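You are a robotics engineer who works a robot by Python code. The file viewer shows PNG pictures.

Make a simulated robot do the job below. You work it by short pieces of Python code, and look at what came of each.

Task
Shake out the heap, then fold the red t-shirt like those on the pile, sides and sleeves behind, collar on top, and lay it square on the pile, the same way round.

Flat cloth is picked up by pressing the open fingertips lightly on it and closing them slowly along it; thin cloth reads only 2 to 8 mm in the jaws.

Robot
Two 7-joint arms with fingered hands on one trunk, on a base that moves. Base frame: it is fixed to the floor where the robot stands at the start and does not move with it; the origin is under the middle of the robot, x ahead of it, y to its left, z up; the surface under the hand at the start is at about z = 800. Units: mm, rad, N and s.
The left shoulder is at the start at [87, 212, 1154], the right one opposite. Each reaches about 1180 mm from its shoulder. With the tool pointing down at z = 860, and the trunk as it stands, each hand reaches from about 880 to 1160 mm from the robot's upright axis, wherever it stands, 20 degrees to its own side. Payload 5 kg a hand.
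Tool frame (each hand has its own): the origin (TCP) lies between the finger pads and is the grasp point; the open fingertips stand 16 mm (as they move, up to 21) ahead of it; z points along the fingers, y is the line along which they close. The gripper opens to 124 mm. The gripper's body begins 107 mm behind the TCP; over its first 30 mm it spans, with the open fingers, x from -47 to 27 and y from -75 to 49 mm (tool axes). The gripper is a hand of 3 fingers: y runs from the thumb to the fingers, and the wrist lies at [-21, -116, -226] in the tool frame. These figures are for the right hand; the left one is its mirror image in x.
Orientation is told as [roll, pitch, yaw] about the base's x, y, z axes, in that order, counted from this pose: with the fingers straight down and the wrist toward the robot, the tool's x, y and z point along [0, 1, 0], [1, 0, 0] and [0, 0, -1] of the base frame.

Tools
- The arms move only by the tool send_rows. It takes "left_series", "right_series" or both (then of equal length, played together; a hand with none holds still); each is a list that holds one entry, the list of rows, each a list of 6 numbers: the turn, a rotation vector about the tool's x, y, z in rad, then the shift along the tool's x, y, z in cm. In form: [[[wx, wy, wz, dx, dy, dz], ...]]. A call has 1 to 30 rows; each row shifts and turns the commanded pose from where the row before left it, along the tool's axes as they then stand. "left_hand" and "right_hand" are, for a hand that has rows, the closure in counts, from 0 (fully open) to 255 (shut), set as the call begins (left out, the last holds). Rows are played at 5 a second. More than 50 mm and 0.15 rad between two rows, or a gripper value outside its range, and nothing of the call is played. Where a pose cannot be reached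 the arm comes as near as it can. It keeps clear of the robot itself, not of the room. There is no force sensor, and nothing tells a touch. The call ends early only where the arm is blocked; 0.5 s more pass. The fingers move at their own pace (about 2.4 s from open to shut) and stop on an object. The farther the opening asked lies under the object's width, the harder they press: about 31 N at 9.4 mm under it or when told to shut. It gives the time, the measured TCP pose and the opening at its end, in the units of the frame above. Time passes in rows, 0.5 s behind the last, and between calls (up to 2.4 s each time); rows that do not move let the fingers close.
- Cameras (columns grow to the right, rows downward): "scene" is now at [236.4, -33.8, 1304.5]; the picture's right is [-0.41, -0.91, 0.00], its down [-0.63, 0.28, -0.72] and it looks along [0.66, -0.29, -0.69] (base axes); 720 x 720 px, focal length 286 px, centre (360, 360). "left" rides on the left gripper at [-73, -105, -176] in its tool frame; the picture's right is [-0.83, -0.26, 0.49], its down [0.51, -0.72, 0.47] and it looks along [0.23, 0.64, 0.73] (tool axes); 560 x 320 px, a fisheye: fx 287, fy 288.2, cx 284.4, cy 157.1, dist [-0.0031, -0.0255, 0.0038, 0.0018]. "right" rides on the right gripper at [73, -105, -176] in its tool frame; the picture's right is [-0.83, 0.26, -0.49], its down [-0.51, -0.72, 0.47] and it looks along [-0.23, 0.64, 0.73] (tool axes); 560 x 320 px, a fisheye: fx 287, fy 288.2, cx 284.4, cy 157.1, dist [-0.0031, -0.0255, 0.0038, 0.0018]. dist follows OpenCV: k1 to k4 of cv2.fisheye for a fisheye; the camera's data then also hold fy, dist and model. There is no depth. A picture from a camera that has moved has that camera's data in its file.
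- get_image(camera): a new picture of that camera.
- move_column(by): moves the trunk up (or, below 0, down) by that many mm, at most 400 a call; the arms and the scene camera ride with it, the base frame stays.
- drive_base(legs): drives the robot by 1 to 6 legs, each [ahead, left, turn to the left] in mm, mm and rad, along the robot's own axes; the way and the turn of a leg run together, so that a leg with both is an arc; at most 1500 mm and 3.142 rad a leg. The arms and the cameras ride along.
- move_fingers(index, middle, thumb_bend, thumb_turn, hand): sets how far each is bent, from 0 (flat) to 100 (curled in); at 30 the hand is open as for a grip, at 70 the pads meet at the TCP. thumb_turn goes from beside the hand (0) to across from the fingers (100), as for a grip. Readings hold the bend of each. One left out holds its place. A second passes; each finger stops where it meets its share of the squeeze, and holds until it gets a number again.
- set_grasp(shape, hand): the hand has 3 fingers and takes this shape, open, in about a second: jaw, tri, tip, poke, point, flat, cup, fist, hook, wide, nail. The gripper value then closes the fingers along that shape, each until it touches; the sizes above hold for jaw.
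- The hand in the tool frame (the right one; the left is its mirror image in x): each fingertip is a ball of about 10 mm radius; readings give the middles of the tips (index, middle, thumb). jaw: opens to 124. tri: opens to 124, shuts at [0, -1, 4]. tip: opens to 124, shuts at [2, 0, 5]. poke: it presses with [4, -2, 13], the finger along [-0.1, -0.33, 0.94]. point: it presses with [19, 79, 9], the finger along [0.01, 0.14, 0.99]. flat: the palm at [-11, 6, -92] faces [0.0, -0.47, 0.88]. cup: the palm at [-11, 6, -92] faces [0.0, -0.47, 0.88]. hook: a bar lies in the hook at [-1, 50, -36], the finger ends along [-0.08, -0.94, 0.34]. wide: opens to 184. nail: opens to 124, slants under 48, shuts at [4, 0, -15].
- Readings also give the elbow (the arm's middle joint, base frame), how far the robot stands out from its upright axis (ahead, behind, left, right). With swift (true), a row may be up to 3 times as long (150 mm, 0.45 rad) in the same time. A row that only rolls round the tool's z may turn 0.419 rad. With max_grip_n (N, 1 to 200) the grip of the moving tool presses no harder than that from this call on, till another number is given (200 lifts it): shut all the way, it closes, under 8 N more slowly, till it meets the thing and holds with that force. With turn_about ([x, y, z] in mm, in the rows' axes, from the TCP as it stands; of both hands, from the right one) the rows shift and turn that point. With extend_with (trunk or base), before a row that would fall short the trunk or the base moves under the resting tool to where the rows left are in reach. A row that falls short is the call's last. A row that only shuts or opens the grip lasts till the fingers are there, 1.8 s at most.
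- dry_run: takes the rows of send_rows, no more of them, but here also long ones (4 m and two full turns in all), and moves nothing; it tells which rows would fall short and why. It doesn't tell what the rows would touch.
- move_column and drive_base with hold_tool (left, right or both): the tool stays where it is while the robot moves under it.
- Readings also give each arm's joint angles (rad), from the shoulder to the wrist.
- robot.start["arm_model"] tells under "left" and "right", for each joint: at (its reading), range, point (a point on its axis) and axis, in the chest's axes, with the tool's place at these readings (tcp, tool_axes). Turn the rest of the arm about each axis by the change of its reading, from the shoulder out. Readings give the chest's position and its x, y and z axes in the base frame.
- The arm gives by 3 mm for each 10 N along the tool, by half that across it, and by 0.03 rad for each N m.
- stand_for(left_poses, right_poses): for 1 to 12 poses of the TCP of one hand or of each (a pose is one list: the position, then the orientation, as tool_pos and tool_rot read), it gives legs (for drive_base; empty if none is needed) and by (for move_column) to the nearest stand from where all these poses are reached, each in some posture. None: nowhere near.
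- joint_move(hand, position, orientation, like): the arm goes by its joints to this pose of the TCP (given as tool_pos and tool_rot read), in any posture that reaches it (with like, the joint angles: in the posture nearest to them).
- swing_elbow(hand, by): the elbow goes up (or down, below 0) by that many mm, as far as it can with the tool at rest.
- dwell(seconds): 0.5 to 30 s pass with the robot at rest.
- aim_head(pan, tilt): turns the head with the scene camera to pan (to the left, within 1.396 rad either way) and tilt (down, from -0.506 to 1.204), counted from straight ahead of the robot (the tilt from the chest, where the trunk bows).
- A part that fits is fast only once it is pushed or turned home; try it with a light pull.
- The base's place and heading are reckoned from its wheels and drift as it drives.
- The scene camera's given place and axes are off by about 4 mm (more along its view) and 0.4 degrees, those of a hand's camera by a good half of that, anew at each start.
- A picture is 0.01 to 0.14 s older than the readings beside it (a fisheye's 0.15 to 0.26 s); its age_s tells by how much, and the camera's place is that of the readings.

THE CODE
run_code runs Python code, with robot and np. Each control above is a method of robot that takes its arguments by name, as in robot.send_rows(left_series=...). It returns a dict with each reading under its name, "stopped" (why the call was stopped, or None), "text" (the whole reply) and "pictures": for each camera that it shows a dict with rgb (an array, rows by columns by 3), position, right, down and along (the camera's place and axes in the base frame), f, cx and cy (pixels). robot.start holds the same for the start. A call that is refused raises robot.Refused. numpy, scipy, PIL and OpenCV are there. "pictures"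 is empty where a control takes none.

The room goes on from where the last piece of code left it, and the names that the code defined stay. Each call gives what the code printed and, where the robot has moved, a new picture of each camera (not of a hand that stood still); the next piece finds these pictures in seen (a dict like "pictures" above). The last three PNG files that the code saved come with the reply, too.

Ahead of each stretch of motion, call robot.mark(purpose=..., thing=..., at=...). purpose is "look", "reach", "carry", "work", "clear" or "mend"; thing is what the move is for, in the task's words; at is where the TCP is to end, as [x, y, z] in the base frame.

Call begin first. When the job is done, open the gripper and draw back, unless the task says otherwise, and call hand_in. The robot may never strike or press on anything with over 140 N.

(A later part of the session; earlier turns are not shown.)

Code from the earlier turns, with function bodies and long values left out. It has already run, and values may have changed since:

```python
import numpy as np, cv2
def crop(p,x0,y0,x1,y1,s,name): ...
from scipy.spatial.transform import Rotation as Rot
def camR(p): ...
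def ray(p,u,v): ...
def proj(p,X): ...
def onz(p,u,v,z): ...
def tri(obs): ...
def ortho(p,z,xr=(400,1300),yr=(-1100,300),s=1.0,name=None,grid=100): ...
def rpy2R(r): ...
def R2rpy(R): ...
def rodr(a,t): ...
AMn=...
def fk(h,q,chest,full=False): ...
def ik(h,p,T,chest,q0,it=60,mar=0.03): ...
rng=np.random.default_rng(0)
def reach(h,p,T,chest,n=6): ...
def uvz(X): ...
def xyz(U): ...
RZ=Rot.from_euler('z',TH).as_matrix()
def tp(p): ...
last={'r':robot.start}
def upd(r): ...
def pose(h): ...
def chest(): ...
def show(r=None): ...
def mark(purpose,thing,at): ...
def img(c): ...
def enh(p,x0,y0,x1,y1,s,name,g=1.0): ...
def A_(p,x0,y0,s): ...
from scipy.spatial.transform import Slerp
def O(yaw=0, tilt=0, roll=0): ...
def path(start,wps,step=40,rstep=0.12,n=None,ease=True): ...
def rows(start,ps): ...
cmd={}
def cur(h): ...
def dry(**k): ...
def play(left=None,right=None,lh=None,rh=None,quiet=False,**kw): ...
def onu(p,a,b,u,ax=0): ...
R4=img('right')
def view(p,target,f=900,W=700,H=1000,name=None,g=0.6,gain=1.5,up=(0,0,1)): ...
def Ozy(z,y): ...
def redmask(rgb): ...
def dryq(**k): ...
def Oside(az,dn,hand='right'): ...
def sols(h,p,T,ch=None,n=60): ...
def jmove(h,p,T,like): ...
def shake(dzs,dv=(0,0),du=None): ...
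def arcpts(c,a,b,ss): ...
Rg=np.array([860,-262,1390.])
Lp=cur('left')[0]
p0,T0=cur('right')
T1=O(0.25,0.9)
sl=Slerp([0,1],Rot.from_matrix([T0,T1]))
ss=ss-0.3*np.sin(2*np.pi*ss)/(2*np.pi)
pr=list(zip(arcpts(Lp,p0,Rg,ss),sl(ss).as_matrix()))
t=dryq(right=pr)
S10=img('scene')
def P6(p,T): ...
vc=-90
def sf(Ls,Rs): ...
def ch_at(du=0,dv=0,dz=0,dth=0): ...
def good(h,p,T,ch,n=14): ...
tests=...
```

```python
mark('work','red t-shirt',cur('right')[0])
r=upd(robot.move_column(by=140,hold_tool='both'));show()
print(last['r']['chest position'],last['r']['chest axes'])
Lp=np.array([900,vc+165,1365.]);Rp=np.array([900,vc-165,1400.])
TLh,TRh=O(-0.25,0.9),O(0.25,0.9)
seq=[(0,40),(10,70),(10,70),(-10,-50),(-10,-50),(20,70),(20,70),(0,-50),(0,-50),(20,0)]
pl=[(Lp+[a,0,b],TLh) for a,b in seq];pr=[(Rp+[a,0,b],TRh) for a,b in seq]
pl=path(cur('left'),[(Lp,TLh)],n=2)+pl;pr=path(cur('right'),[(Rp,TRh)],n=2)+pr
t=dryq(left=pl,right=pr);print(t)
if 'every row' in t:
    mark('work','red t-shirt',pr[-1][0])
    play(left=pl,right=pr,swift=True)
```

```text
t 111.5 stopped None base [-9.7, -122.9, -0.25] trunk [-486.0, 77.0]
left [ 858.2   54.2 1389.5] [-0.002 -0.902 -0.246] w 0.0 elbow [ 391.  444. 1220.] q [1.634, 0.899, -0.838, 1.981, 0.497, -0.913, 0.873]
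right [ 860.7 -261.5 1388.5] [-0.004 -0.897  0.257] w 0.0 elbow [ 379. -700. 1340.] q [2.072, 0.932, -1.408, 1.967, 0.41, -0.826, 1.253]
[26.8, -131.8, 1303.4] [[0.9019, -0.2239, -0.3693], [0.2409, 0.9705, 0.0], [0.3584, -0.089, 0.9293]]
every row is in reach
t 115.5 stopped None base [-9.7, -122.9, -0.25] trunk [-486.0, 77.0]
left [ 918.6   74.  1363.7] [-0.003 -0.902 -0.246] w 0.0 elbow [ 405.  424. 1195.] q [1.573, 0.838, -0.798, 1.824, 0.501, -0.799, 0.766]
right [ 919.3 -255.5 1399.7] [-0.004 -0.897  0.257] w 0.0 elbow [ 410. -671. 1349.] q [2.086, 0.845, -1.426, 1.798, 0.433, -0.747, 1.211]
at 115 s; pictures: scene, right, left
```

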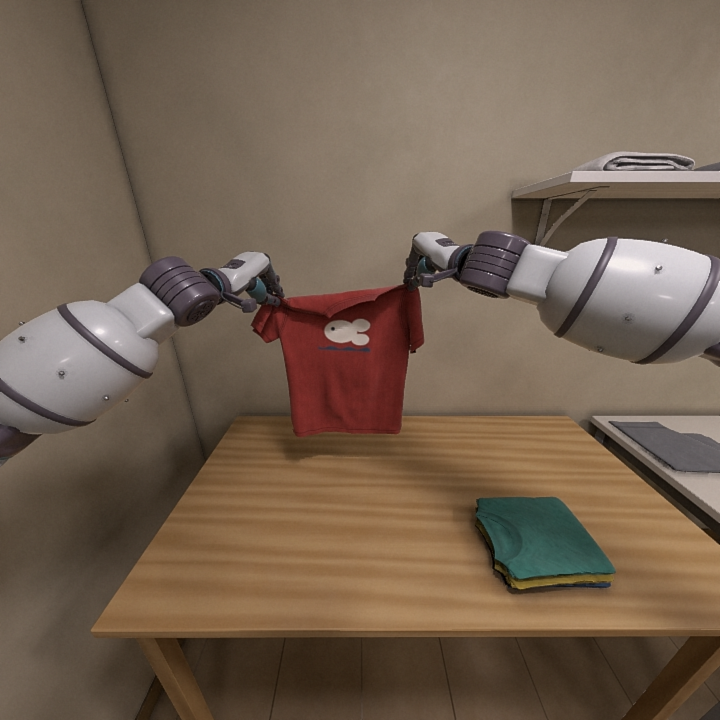

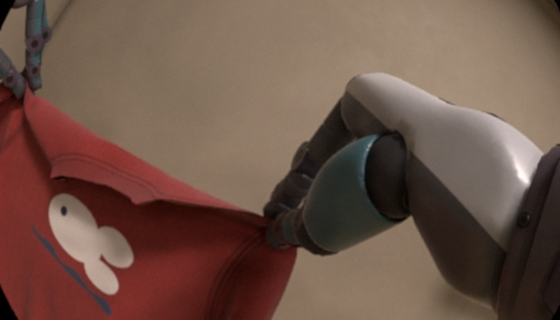

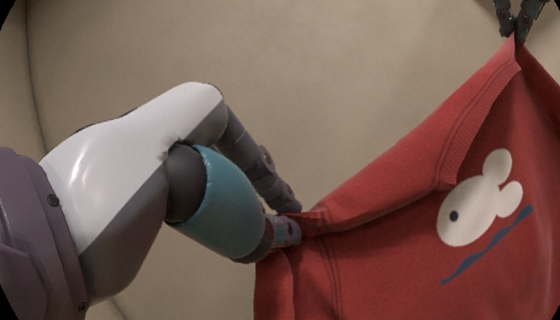

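```python
upd(robot.aim_head(pan=0.0,tilt=0.85))
vL,vR=vc+166,vc-166
pr=path(cur('right'),[([1050,vR,1275],O(0.25,0.9))],n=6);pl=path(cur('left'),[([1050,vL,1239],O(-0.25,0.9))],n=6)
wr=[([900,vR,1125],O(0.25,0.8)),([700,vR,935],O(0.3,0.7)),([600,vR,865],O(0.3,0.65))]
wl=[([908,vL,1090],O(-0.25,0.8)),([722,vL,907],O(-0.3,0.7)),([631,vL,852],O(-0.3,0.65))]
pr+=path(pr[-1],wr,n=20);pl+=path(pl[-1],wl,n=20)
er=path(pr[-1],[([526,vR,828],O(0.3,0.6))],n=4);el=path(pl[-1],[([562,vL,830],O(-0.3,0.6))],n=4)
t=dryq(left=pl+el,right=pr+er);print(t)
if 'every row' in t:
    mark('work','red t-shirt',[526,vR,828])
    play(left=pl,right=pr)
    S11=img('scene');ortho(S11,803,xr=(440,1140),yr=(-480,280),s=1.3,name='a.png');
```

```text
every row is in reach
t 124.5 stopped None base [-9.7, -122.9, -0.25] trunk [-486.0, 77.0]
left [630.3  75.1 851.8] [-0.    -0.649 -0.302] w 0.0 elbow [ 92. 461. 994.] q [0.311, 0.925, -0.511, 2.192, -0.321, -0.55, 1.119]
right [ 599.3 -256.3  865.2] [-0.004 -0.651  0.302] w 0.0 elbow [ 240. -740. 1107.] q [1.101, 1.08, -1.52, 2.278, -0.604, -0.944, 1.679]
at 124 s; pictures: scene, right, left, a.png
```

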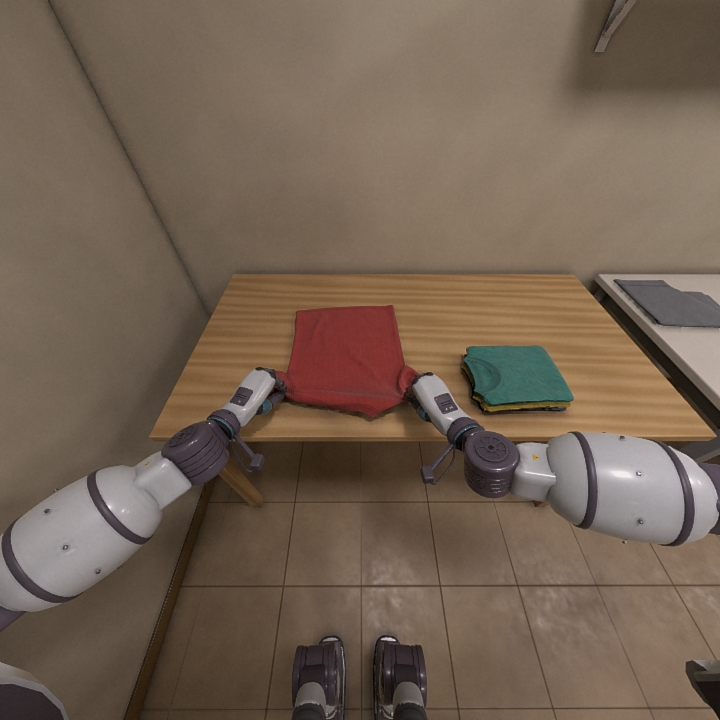

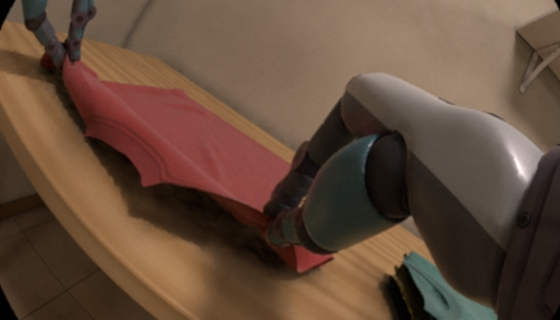

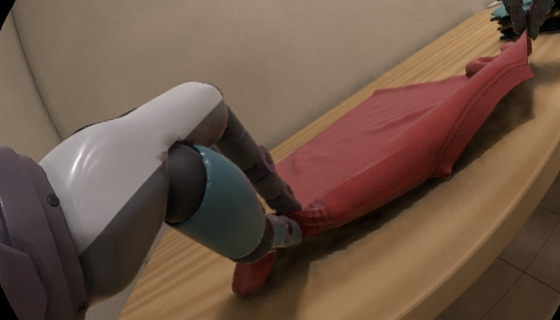

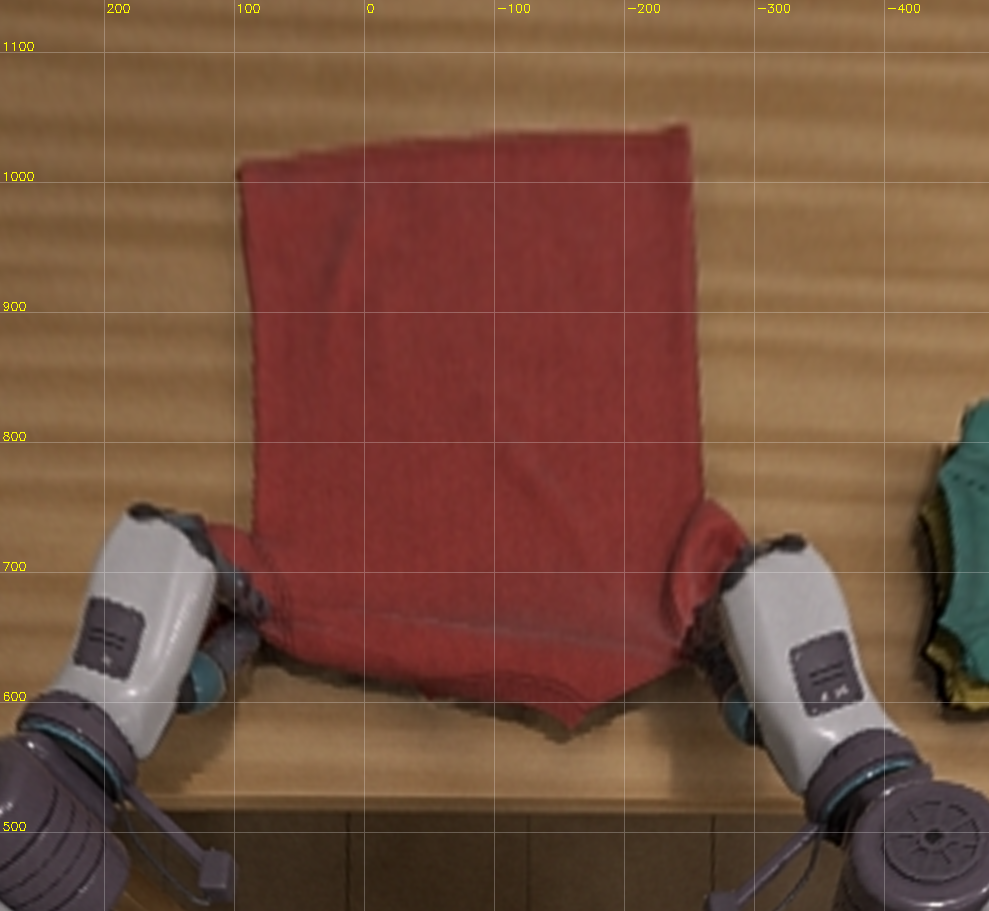

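```python
S11=img('scene');L10=img('left');R13=img('right')
print('collar L',tri([(L10,447,177),(R13,87,135)]),'collar R',tri([(L10,531,78),(R13,144,186)]))
enh(L10,220,0,560,320,3,'a.png',0.6);enh(R13,0,0,360,320,3,'b.png',0.6)
print([onz(S11,x,437.5,800).round() for x in (160,300,400)])
```

```text
collar L (array([605.7, -51. , 801.6]), [np.float64(1.7), np.float64(1.7)]) collar R (array([ 566.1, -160.6,  832.5]), [np.float64(2.9), np.float64(2.9)])
[array([530., 365., 800.]), array([527.,  21., 800.]), array([ 525., -225.,  800.])]
at 127 s; pictures: a.png, b.png
```

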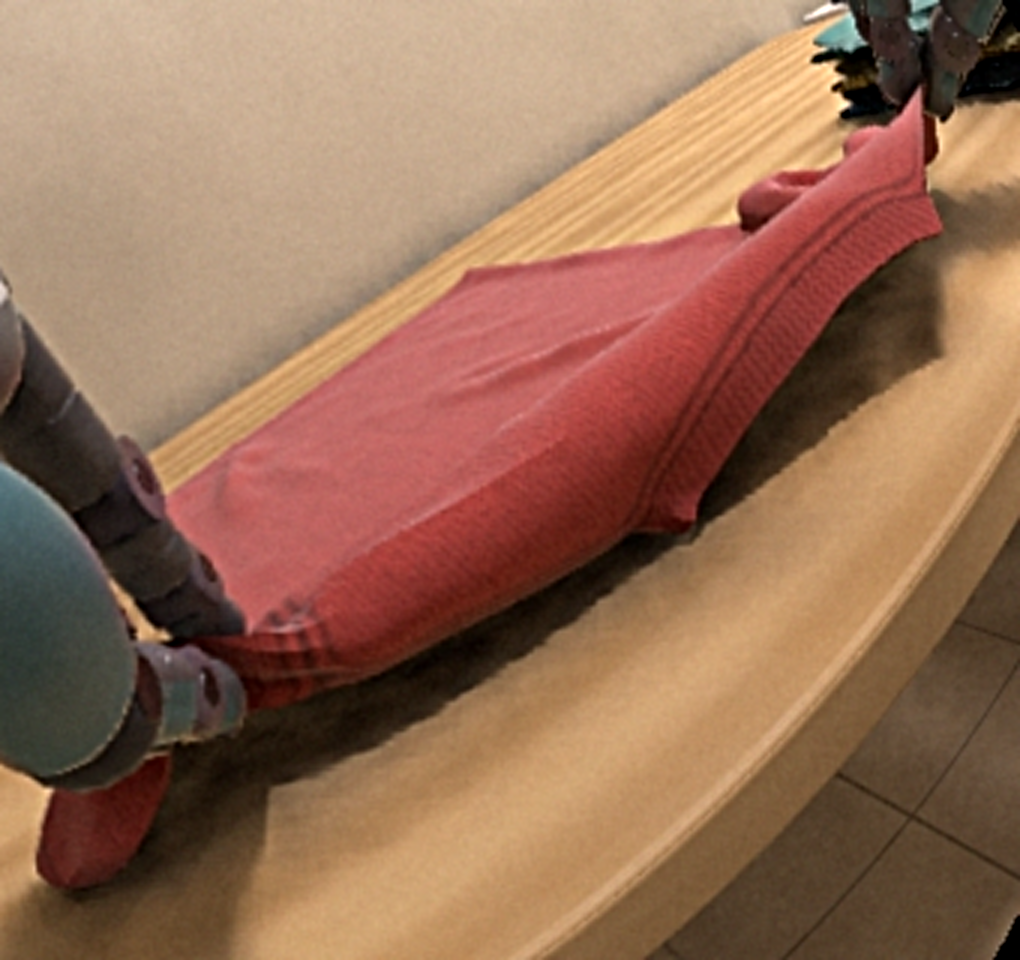

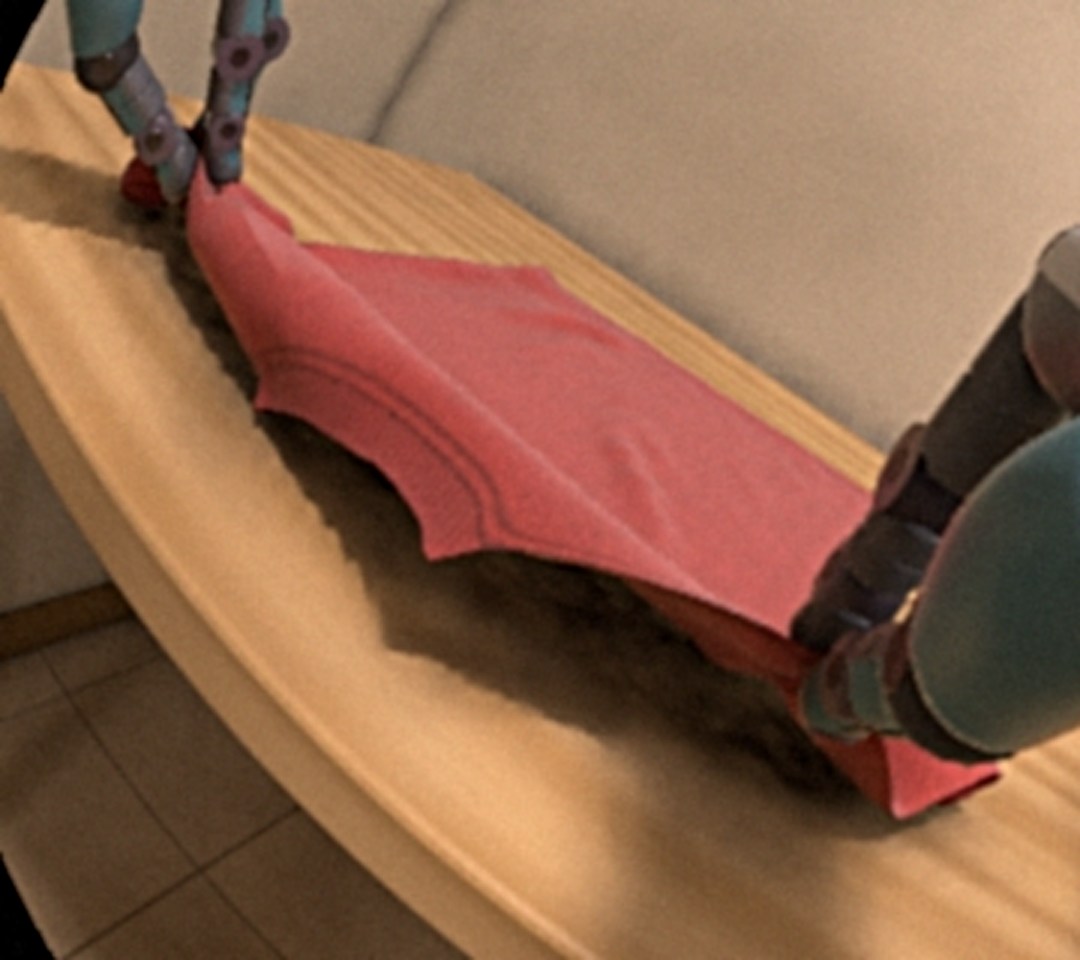

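```python
pr=path(cur('right'),[([580,vR,885],O(0.3,0.65)),([515,vR-2,872],O(0.3,0.65)),([503,vR-2,818],O(0.3,0.65))],n=10)
pl=path(cur('left'),[([615,vL,880],O(-0.3,0.65)),([555,vL,872],O(-0.3,0.65)),([546,vL,826],O(-0.3,0.6))],n=10)
t=dryq(left=pl,right=pr);print(t)
if 'every row' in t:
    mark('work','red t-shirt',pr[-1][0])
    play(left=pl,right=pr)
    S11=img('scene');ortho(S11,803,xr=(400,1100),yr=(-480,280),s=1.3,name='a.png');
```

```text
every row is in reach
!! left off by 58.71907299233741 stopped in row 7 (left hand): the arm was blocked; the commanded pose is now the measured one
time_s: 128.8
left_tool_pos: [576.3, -59.4, 877.4]
left_tool_rot: [0.0, -0.647, -0.536]
left_width: 0.0
left_shape: jaw
left_bend: [68.0, 72.0, 70.0, 100.0]
left_fingertips: [[-8.3, 5.6, 5.9], [16.1, -0.3, 2.9], [-0.2, -11.7, 4.2]]
left_joint angles: [0.168, 0.988, -0.442, 2.335, -0.382, -0.602, 1.175]
left_elbow: [165.0, 455.0, 1020.9]
right_tool_pos: [454.9, -371.8, 878.3]
right_tool_rot: [-0.004, -0.649, 0.068]
right_width: 0.0
right_shape: jaw
right_bend: [71.0, 73.0, 70.0, 100.0]
right_fingertips: [[8.4, 0.2, 4.2], [-16.1, -1.1, 0.9], [-2.5, -11.7, 4.8]]
right_joint angles: [1.023, 1.143,
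!! right off by 65.54646501269394 stopped in row 7 (left hand): the arm was blocked; the commanded pose is now the measured one
time_s: 128.8
left_tool_pos: [576.3, -59.4, 877.4]
left_tool_rot: [0.0, -0.647, -0.536]
left_width: 0.0
left_shape: jaw
left_bend: [68.0, 72.0, 70.0, 100.0]
left_fingertips: [[-8.3, 5.6, 5.9], [16.1, -0.3, 2.9], [-0.2, -11.7, 4.2]]
left_joint angles: [0.168, 0.988, -0.442, 2.335, -0.382, -0.602, 1.175]
left_elbow: [165.0, 455.0, 1020.9]
right_tool_pos: [454.9, -371.8, 878.3]
right_tool_rot: [-0.004, -0.649, 0.068]
right_width: 0.0
right_shape: jaw
right_bend: [71.0, 73.0, 70.0, 100.0]
right_fingertips: [[8.4, 0.2, 4.2], [-16.1, -1.1, 0.9], [-2.5, -11.7, 4.8]]
right_joint angles: [1.023, 1.143,
t 128.8 stopped stopped in row 7 (left hand): the arm was blocked; the commanded pose is now the measured one base [-9.8, -122.9, -0.25] trunk [-487.0, 77.0]
left [574.4  75.7 877.4] [ 0.    -0.647 -0.302] w 0.0 elbow [  55.  481. 1021.] q [0.168, 0.988, -0.442, 2.335, -0.382, -0.602, 1.175]
right [ 528.6 -256.3  878.3] [-0.004 -0.649  0.302] w 0.0 elbow [ 209. -755. 1114.] q [1.023, 1.143, -1.552, 2.417, -0.695, -1.033, 1.672]
at 129 s; pictures: scene, right, left, a.png
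```

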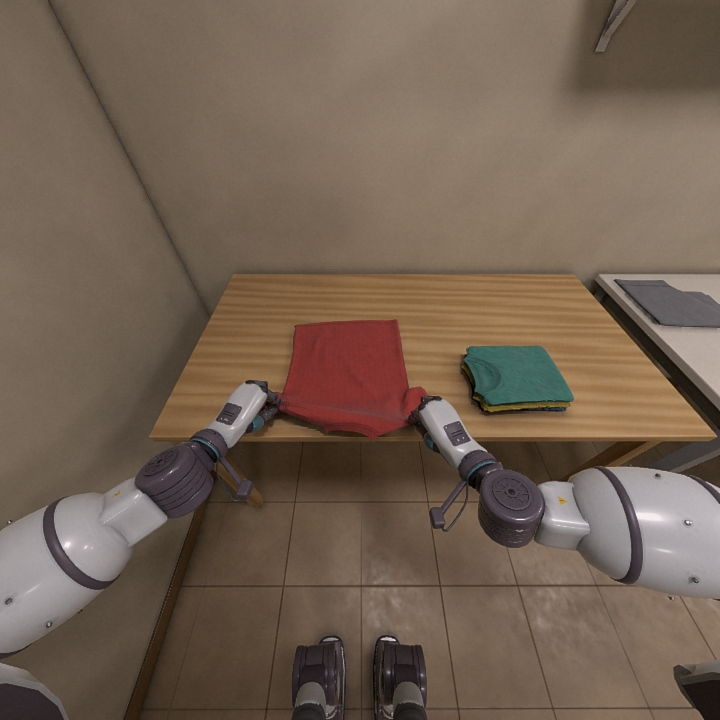

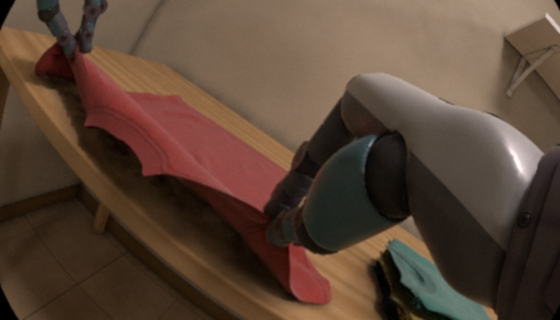

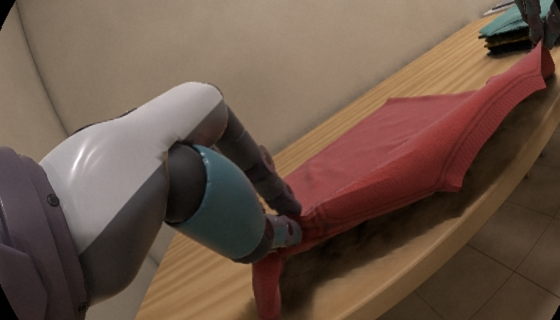

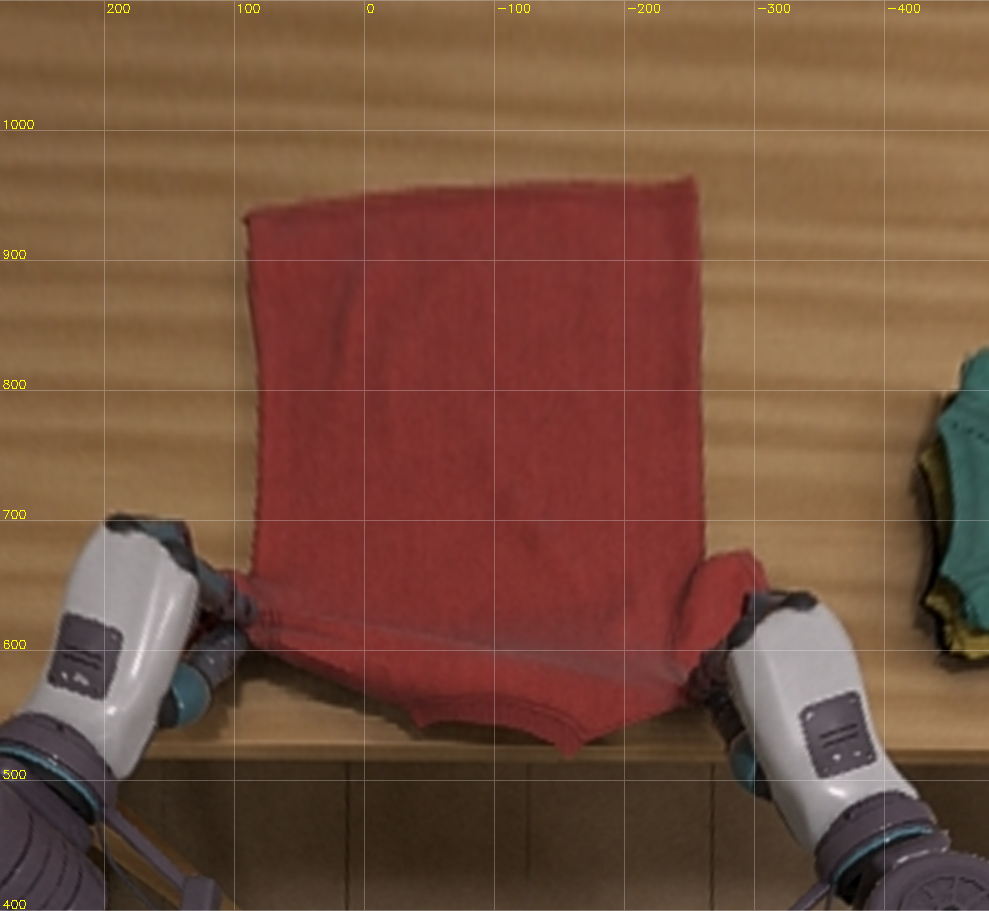

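```python
print(last['r']['text'])
ch=chest()
p,T,pts,axs=fk('left',last['r']['left_joint angles'],ch,True);print(pts.round(),axs[3].round(2))
S11=img('scene')
for uv in [(209,500),(168,600),(128,700)]: print(onz(S11,*uv,0).round())
enh(S11,0,420,300,720,3,'a.png',0.3)
```

```text
time_s: 128.8
left_tool_pos: [576.3, -59.4, 877.4]
left_tool_rot: [0.0, -0.647, -0.536]
left_width: 0.0
left_shape: jaw
left_bend: [68.0, 72.0, 70.0, 100.0]
left_fingertips: [[-8.3, 5.6, 5.9], [16.1, -0.3, 2.9], [-0.2, -11.7, 4.2]]
left_joint angles: [0.168, 0.988, -0.442, 2.335, -0.382, -0.602, 1.175]
left_elbow: [165.0, 455.0, 1020.9]
right_tool_pos: [454.9, -371.8, 878.3]
right_tool_rot: [-0.004, -0.649, 0.068]
right_width: 0.0
right_shape: jaw
right_bend: [71.0, 73.0, 70.0, 100.0]
right_fingertips: [[8.4, 0.2, 4.2], [-16.1, -1.1, 0.9], [-2.5, -11.7, 4.8]]
right_joint angles: [1.023, 1.143, -1.552, 2.417, -0.695, -1.033, 1.672]
right_elbow: [28.0, -783.0, 1114.0]
left joints allow a turn about the tool's z of: [0.873, -2.618]
right joints allow a turn about the tool's z of: [2.618, -1.571]
trunk travel left (down, up): [-487.0, 77.0]
robot x, y, heading: [-9.8, -122.9, -0.25]
stands out: [580.0, 260.0, 700.0, 710.0]
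chest position: [26.3, -131.5, 1305.2]
chest axes: [[0.9033, -0.2239, -0.3658], [0.2405, 0.9706, -0.0002], [0.3551, -0.0878, 0.9307]]
head pan, tilt: [0.0, 0.852]
stopped in row 7 (left hand): the arm was blocked; the commanded pose is now the measured one
[[  76.    6. 1298.]
 [  77.   90. 1298.]
 [  61.  210. 1221.]
 [  55.  481. 1021.]
 [ 166.  390.  992.]
 [ 363.  164.  988.]
 [ 413.  148.  973.]] [-0.58 -0.49 -0.65]
[605. 588.  -0.]
[243. 625.   0.]
[-11. 647.   0.]
at 131 s; pictures: a.png
```

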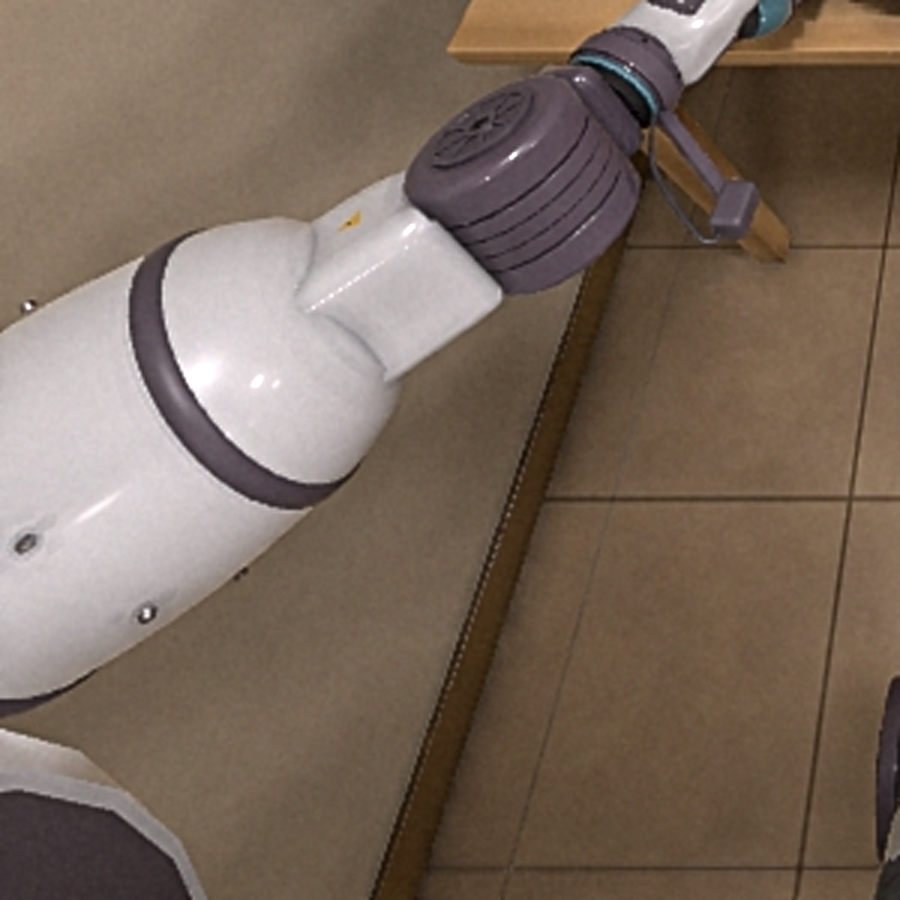

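```python
def elbow_vmax(p,T,ch=None):
    ch=ch or chest();sh=ch[0]+ch[1].T@AMn['left']['pt'][1];w=np.array(p,float)+T@[21,-116,-226]
    d=np.linalg.norm(w-sh);e=(w-sh)/d;a=(480**2-443**2+d*d)/(2*d);r=np.sqrt(max(480**2-a*a,0))
    return sh[1]+a*e[1]+r*np.sqrt(1-e[1]**2)
print([elbow_vmax([546,vL,826],O(-0.3,0.6),ch_at(du,dv)).round() for du,dv in [(0,0),(0,-90),(-20,-90)]])
mark('mend','red t-shirt',pose('right')[0])
r=upd(robot.drive_base(legs=[[-15,-90,0]],hold_tool='both'));cmd.clear();show();print(last['r']['stands out'])
pr=path(cur('right'),[([512,vR-2,866],O(0.3,0.65)),([505,vR-2,818],O(0.3,0.65))],n=6)
pl=path(cur('left'),[([556,vL,866],O(-0.3,0.65)),([549,vL,826],O(-0.3,0.6))],n=6)
t=dryq(left=pl,right=pr);print(t,elbow_vmax(*pl[-1]))
if 'every row' in t and not r['stopped']:
    mark('work','red t-shirt',pr[-1][0])
    play(left=pl,right=pr);print(last['r']['stands out'])
    S11=img('scene');ortho(S11,803,xr=(400,1100),yr=(-480,280),s=1.3,name='a.png');
```

```text
[np.float64(530.0), np.float64(466.0), np.float64(463.0)]
t 133.4 stopped stopped in leg 1: the robot was blocked (the scanner: something stands in an arm's way); the commanded pose is now the measured one base [-7.3, -124.2, -0.241] trunk [-487.0, 77.0]
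left [574.5  74.2 878.3] [ 0.    -0.649 -0.305] w 0.0 elbow [  55.  480. 1022.] q [0.166, 0.99, -0.44, 2.334, -0.382, -0.6, 1.175]
right [ 528.6 -258.3  879.2] [-0.003 -0.651  0.301] w 0.0 elbow [ 208. -756. 1114.] q [1.025, 1.141, -1.55, 2.417, -0.693, -1.035, 1.67]
[580.0, 260.0, 700.0, 710.0]
every row is in reach 528.7528728187374
at 133 s; pictures: scene
```

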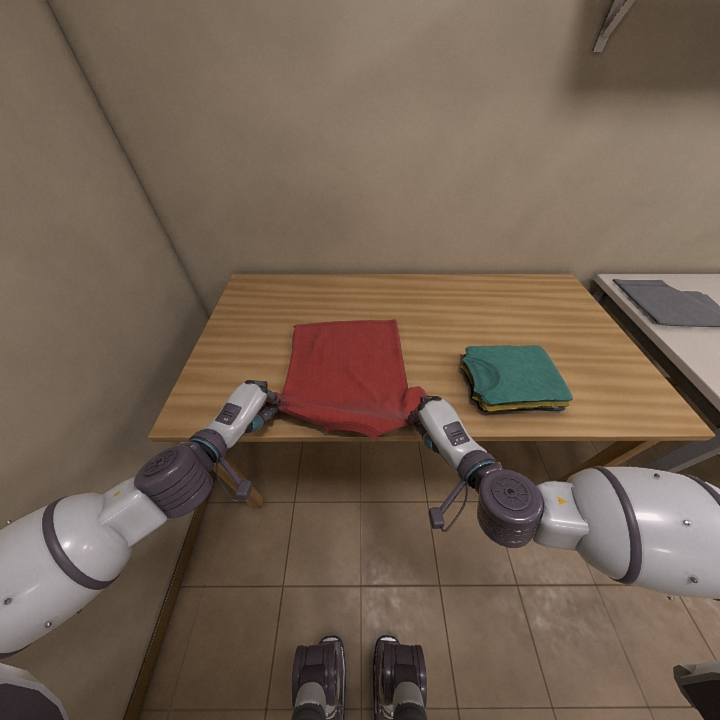

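```python
mark('mend','red t-shirt',pose('left')[0])
r=upd(robot.swing_elbow(hand='left',by=-110));cmd.clear();show();print(last['r']['stands out'],r['text'][-300:])
```

```text
t 134.2 stopped stopped (left hand): the arm was blocked; the commanded pose is now the measured one base [-7.2, -124.3, -0.243] trunk [-487.0, 77.0]
left [575.7  74.1 878.2] [ 0.004 -0.649 -0.309] w 0.0 elbow [  53.  478. 1020.] q [0.159, 0.984, -0.429, 2.335, -0.374, -0.597, 1.159]
right [ 529.1 -258.4  878.7] [-0.003 -0.649  0.301] w 0.0 elbow [ 208. -756. 1114.] q [1.025, 1.141, -1.55, 2.417, -0.693, -1.035, 1.669]
[580.0, 260.0, 700.0, 710.0]  -124.3, -0.243]
stands out: [580.0, 260.0, 700.0, 710.0]
chest position: [26.7, -132.9, 1304.8]
chest axes: [[0.9026, -0.2259, -0.3664], [0.2428, 0.9701, 0.0], [0.3555, -0.089, 0.9304]]
head pan, tilt: [0.0, 0.852]
stopped (left hand): the arm was blocked; the commanded pose is now the measured one
at 134 s; pictures: scene
```

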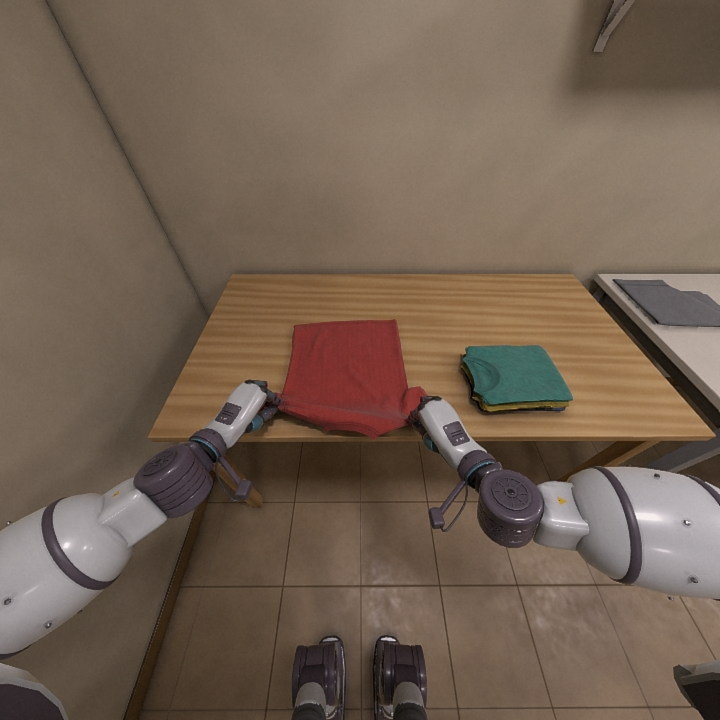

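```python
mark('look','left elbow',pose('left')[0])
r=upd(robot.aim_head(pan=1.39,tilt=0.7))
S12=img('scene');print(S12['position'],proj(S12,uvz(last['r']['left_elbow'])))
```

```text
[ 145.44769084  -39.69318869 1466.        ] [277.85998727 370.30638817]
at 136 s; pictures: scene
```

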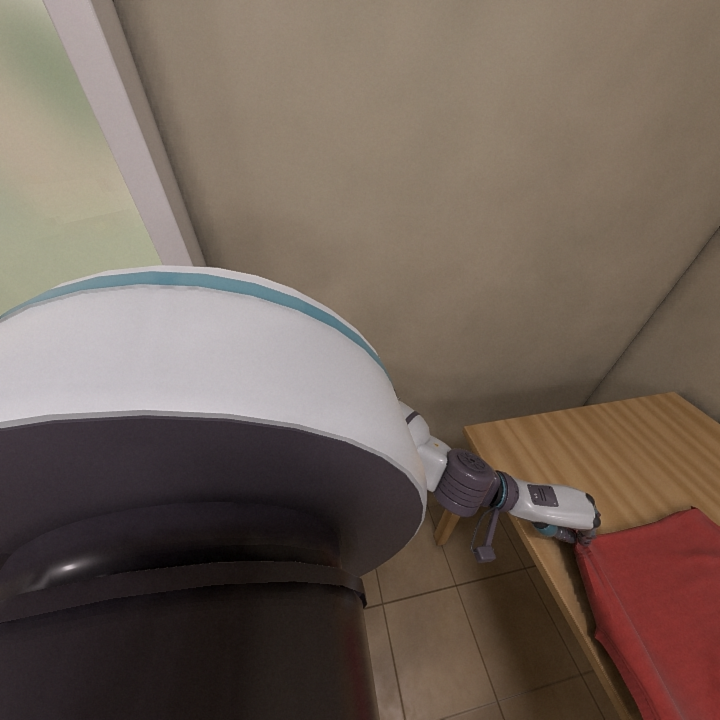

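```python
for uv in [(205,265),(110,0),(160,265),(185,265)]: print(uv,onu(S12,*uv,605,1).round())
enh(R4,0,60,160,300,5,'a.png',0.5)
for uv in [(50,178),(48,184),(30,180),(35,172),(15,186),(3,150)]: print(uv,onu(R4,*uv,605,1).round(),onu(R4,*uv,520,1).round())
```

```text
(205, 265) [ -62.  605. 1230.]
(110, 0) [ -62.  605. 1586.]
(160, 265) [-147.  605. 1236.]
(185, 265) [-100.  605. 1233.]
(50, 178) [-37. 605. 994.] [  27.  520. 1040.]
(48, 184) [-37. 605. 965.] [  28.  520. 1014.]
(30, 180) [-153.  605.  910.] [-78. 520. 963.]
(35, 172) [-137.  605.  960.] [ -63.  520. 1009.]
(15, 186) [-245.  605.  817.] [-161.  520.  879.]
(3, 150) [-423.  605.  902.] [-324.  520.  956.]
at 136 s; pictures: a.png
```

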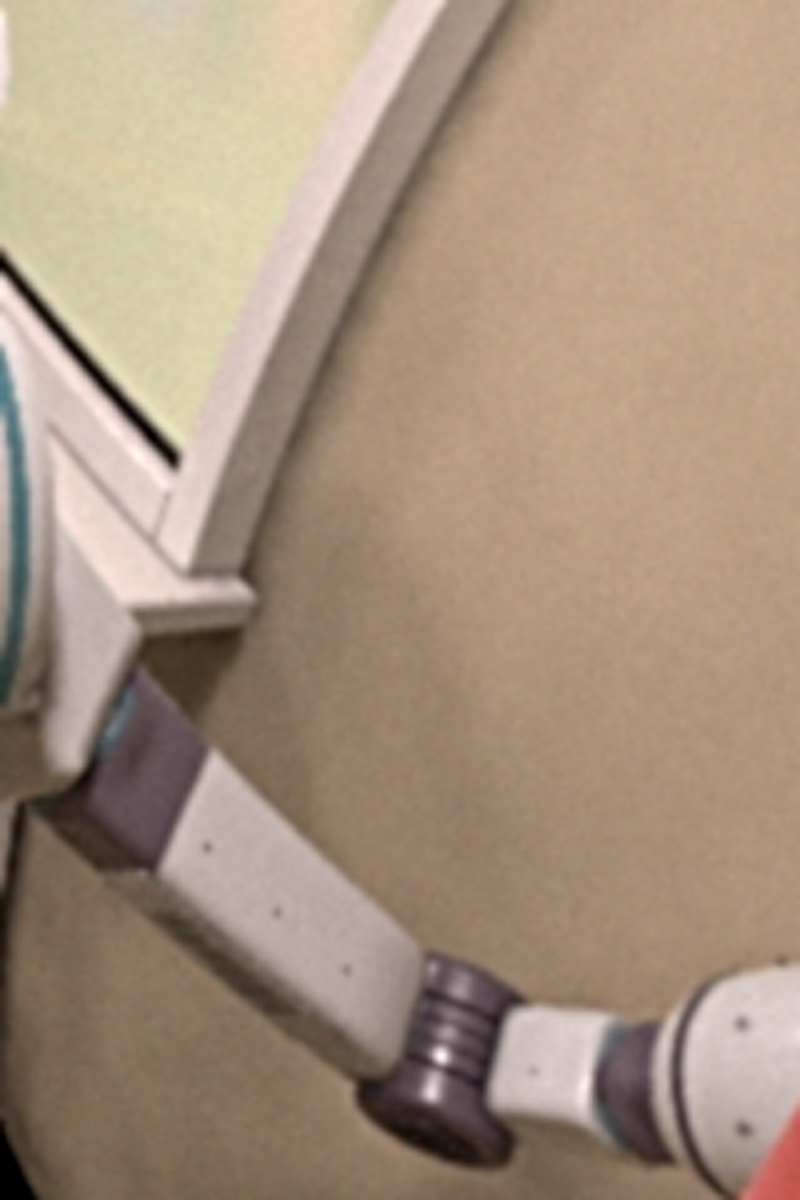

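```python
r=robot.dry_run(left_series=[rows(cur('left'),path(cur('left'),[(cur('left')[0],O(0.1,0.5))],n=4))]);print(r.keys(),r['text'])
def follow(h,ps,ch=None,q=None):
    ch=ch or chest();q=np.array(last['r'][h+'_joint angles']) if q is None else q;out=[]
    for p,T in ps:
        q,e,pts=ik(h,p,T,ch,q,mar=0.0);out.append((pts[3].round(),round(e,3)))
    return out,q
p=cur('left')[0]
for yw,tl in [(0.1,0.5),(0.25,0.45),(0.1,0.25)]:
    pl=path(cur('left'),[(p,O(yw,tl))],n=5);pl+=path(pl[-1],[([556,vL,866],O(yw,tl)),([549,vL,826],O(yw,tl))],n=5)
    o,q=follow('left',pl);print(yw,tl,[x[0].tolist() for x in o[::2]]+[o[-1][0].tolist()],q.round(2),elbow_vmax(*pl[-1]).round(),dryq(left=pl))
```

```text
dict_keys(['stopped', 'text', 'every row is in reach', 'left fingertips at the last pose, as now bent (base frame)', 'pictures']) every row is in reach
left fingertips at the last pose, as now bent (base frame): [[584.0, -70.0, 876.0], [580.0, -45.0, 876.0], [568.0, -61.0, 869.0]]
0.1 0.5 [[57.0, 470.0, 1007.0], [65.0, 437.0, 968.0], [76.0, 399.0, 932.0], [54.0, 403.0, 936.0], [40.0, 400.0, 935.0], [35.0, 397.0, 933.0]] [ 0.16  0.74 -0.52  2.36 -0.5  -1.09  1.14] 490.0 every row is in reach
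0.25 0.45 [[58.0, 466.0, 1002.0], [70.0, 416.0, 947.0], [89.0, 358.0, 901.0], [66.0, 364.0, 905.0], [51.0, 364.0, 906.0], [46.0, 363.0, 906.0]] [ 0.21  0.65 -0.55  2.36 -0.52 -1.28  1.12] 471.0 every row is in reach
0.1 0.25 [[71.0, 477.0, 1017.0], [109.0, 454.0, 989.0], [147.0, 420.0, 958.0], [127.0, 427.0, 961.0], [112.0, 426.0, 959.0], [107.0, 425.0, 957.0]] [ 0.36  0.82 -0.59  2.37 -0.12 -1.31  1.08] 494.0 every row is in reach
at 136 s; pictures: scene
```

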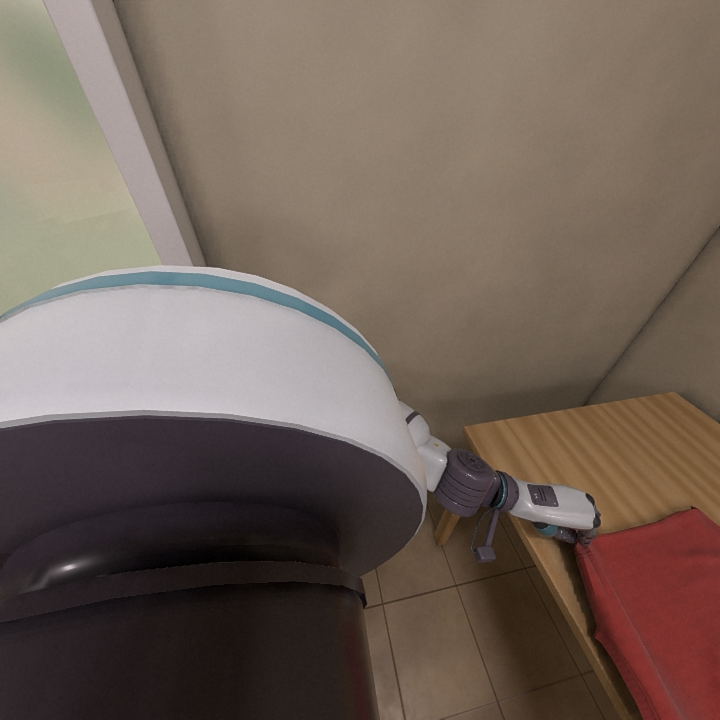

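```python
p=cur('left')[0]+[0,0,0]
mark('mend','red t-shirt',p)
r=play(left=path(cur('left'),[(p,O(-0.22,0.45)),(p,O(0.1,0.25))],n=6));print(last['r']['stands out'])
upd(robot.aim_head(pan=0.0,tilt=0.95))
S11=img('scene');L10=img('left');R13=img('right')
```

```text
t 137.8 stopped None base [-7.3, -124.2, -0.241] trunk [-487.0, 77.0]
left [574.9  74.1 879. ] [-0.001 -0.25   0.101] w 0.0 elbow [149. 425. 964.] q [0.487, 0.822, -0.585, 2.402, -0.002, -1.408, 1.037]
right [ 528.5 -258.3  878.9] [-0.003 -0.651  0.301] w 0.0 elbow [ 208. -756. 1114.] q [1.023, 1.14, -1.552, 2.416, -0.695, -1.033, 1.67]
[600.0, 260.0, 640.0, 710.0]
at 140 s; pictures: scene, left
```

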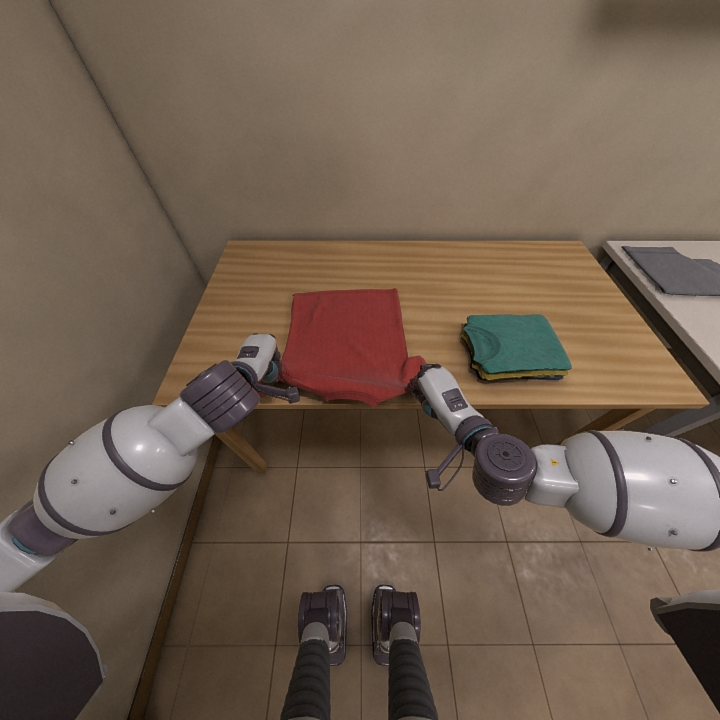

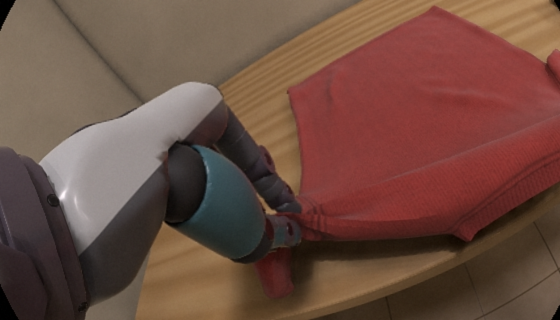

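```python
pr=path(cur('right'),[([511,vR-2,866],O(0.3,0.65)),([504,vR-2,818],O(0.3,0.65))],n=7)
pl=path(cur('left'),[([553,vL,868],O(0.1,0.25)),([546,vL,826],O(0.1,0.3))],n=7)
o,q=follow('left',pl);print(o[-1],q)
t=dryq(left=pl,right=pr);print(t)
if 'every row' in t:
    mark('work','red t-shirt',pr[-1][0])
    play(left=pl,right=pr);print(last['r']['stands out'])
    S11=img('scene');ortho(S11,803,xr=(400,1100),yr=(-480,280),s=1.3,name='a.png');
```

```text
(array([100., 430., 962.]), np.float64(0.0)) [ 0.3446457   0.83759514 -0.62094435  2.37472498 -0.19712543 -1.27761241
  1.12441873]
every row is in reach
t 142.2 stopped None base [-7.3, -124.2, -0.241] trunk [-487.0, 77.0]
left [545.8  75.8 826.6] [ 0.002 -0.297  0.098] w 0.0 elbow [101. 430. 963.] q [0.349, 0.84, -0.623, 2.377, -0.192, -1.281, 1.122]
right [ 504.2 -257.9  818.5] [-0.004 -0.651  0.302] w 0.0 elbow [ 198. -748. 1088.] q [0.932, 1.103, -1.595, 2.328, -0.859, -1.038, 1.763]
[570.0, 260.0, 640.0, 700.0]
at 142 s; pictures: scene, right, left, a.png
```

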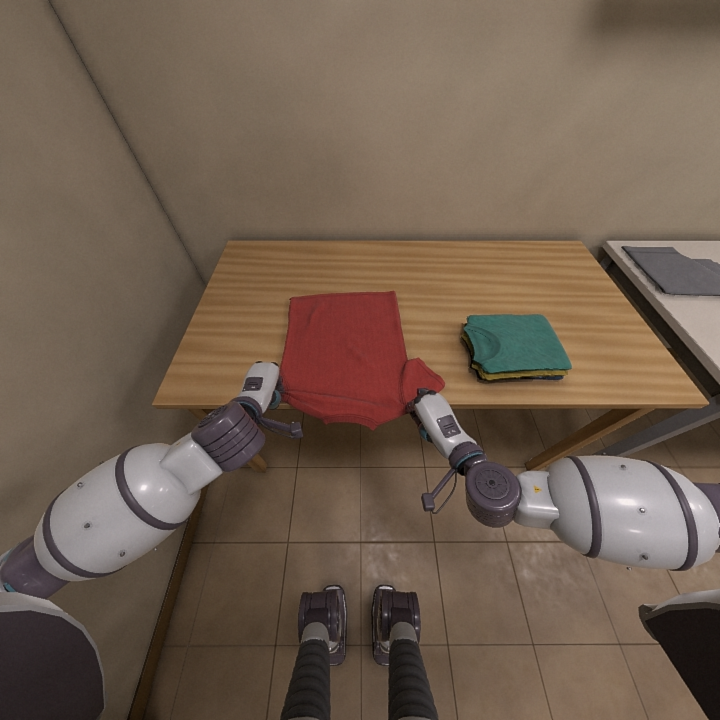

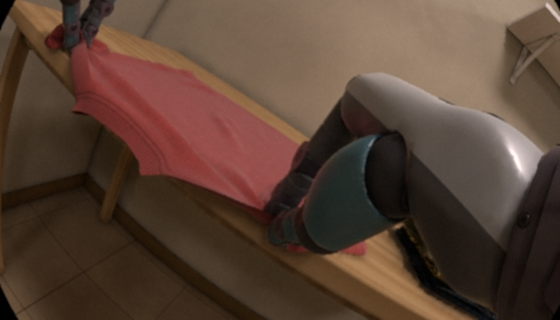

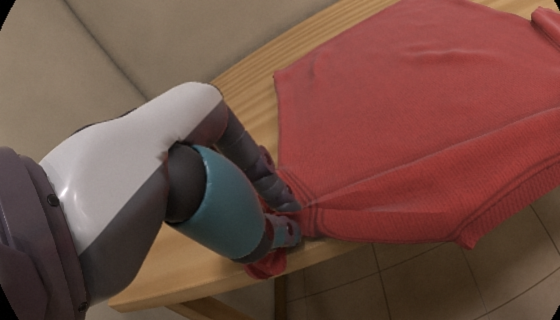

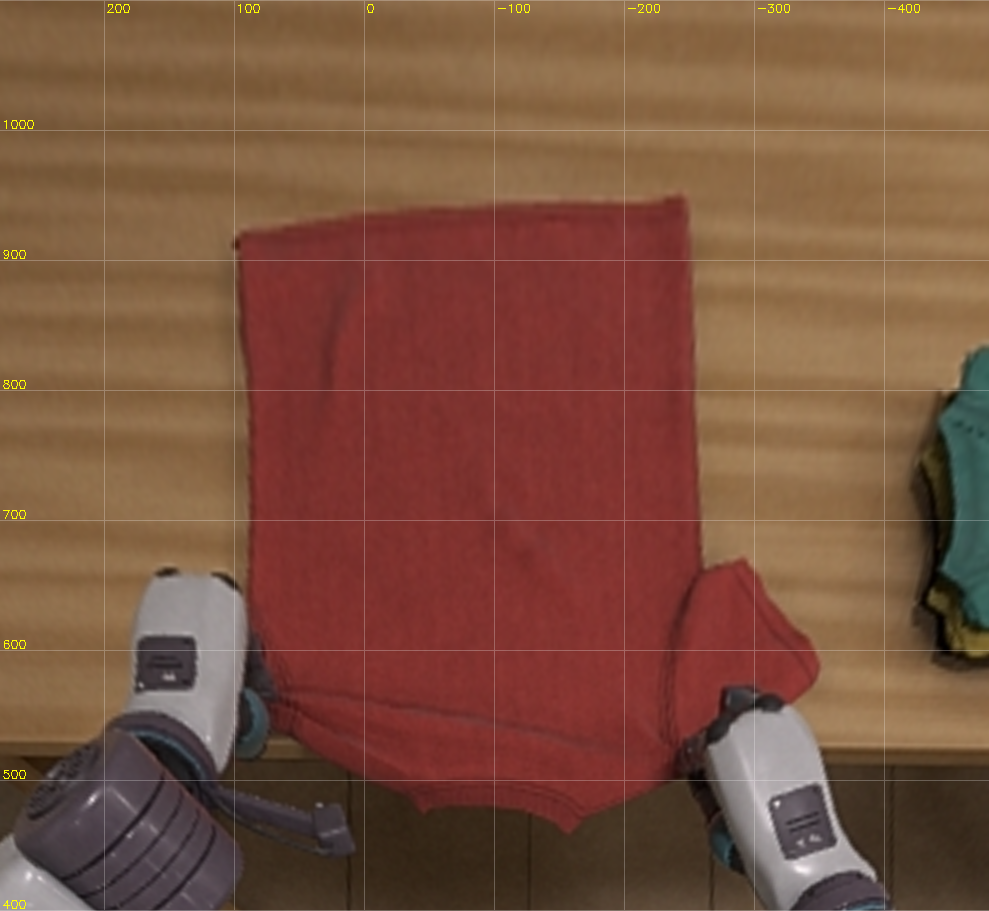

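```python
pR,TR_=cur('right');pL,TL_=cur('left')
pr=[(pR+[0,0,-3],TR_)]*3+path((pR+[0,0,-3],TR_),[(pR+[-32,-18,0],TR_),([490,-310,880],O(0.6,0.4)),([560,-350,930],O(1.0,0.15))],n=11)
pl=[(pL,TL_)]*3+path((pL,TL_),[(pL+[-4,4,35],O(0.1,0.2)),([590,70,930],O(0,0.1)),([720,10,980],O(-0.3,0.1))],n=11)
o,q=follow('left',pl);print([x[0].tolist() for x in o[::2]])
t=dryq(left=pl,right=pr);print(t)
if 'every row' in t:
    mark('clear','red t-shirt',pr[-1][0])
    play(left=pl,right=pr,lh=175,rh=190);print(last['r']['stands out'])
    S13=img('scene');ortho(S13,803,xr=(400,1100),yr=(-480,280),s=1.3,name='a.png');
```

```text
[[100.0, 430.0, 963.0], [100.0, 430.0, 963.0], [132.0, 439.0, 976.0], [182.0, 435.0, 984.0], [231.0, 423.0, 992.0], [274.0, 405.0, 998.0], [312.0, 383.0, 1002.0]]
every row is in reach
t 146.2 stopped None base [-7.3, -124.2, -0.241] trunk [-487.0, 77.0]
left [719.7   9.7 980.5] [ 0.002 -0.101 -0.295] w 38.5 elbow [ 329.  369. 1003.] q [0.998, 0.677, -0.614, 2.08, 0.606, -1.429, 0.55]
right [ 560.7 -349.9  930.4] [-0.003 -0.151  1.   ] w 30.7 elbow [ 213. -793. 1279.] q [1.897, 1.33, -1.922, 2.204, 1.463, -0.469, -0.199]
[780.0, 260.0, 590.0, 750.0]
at 146 s; pictures: scene, right, left, a.png
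```

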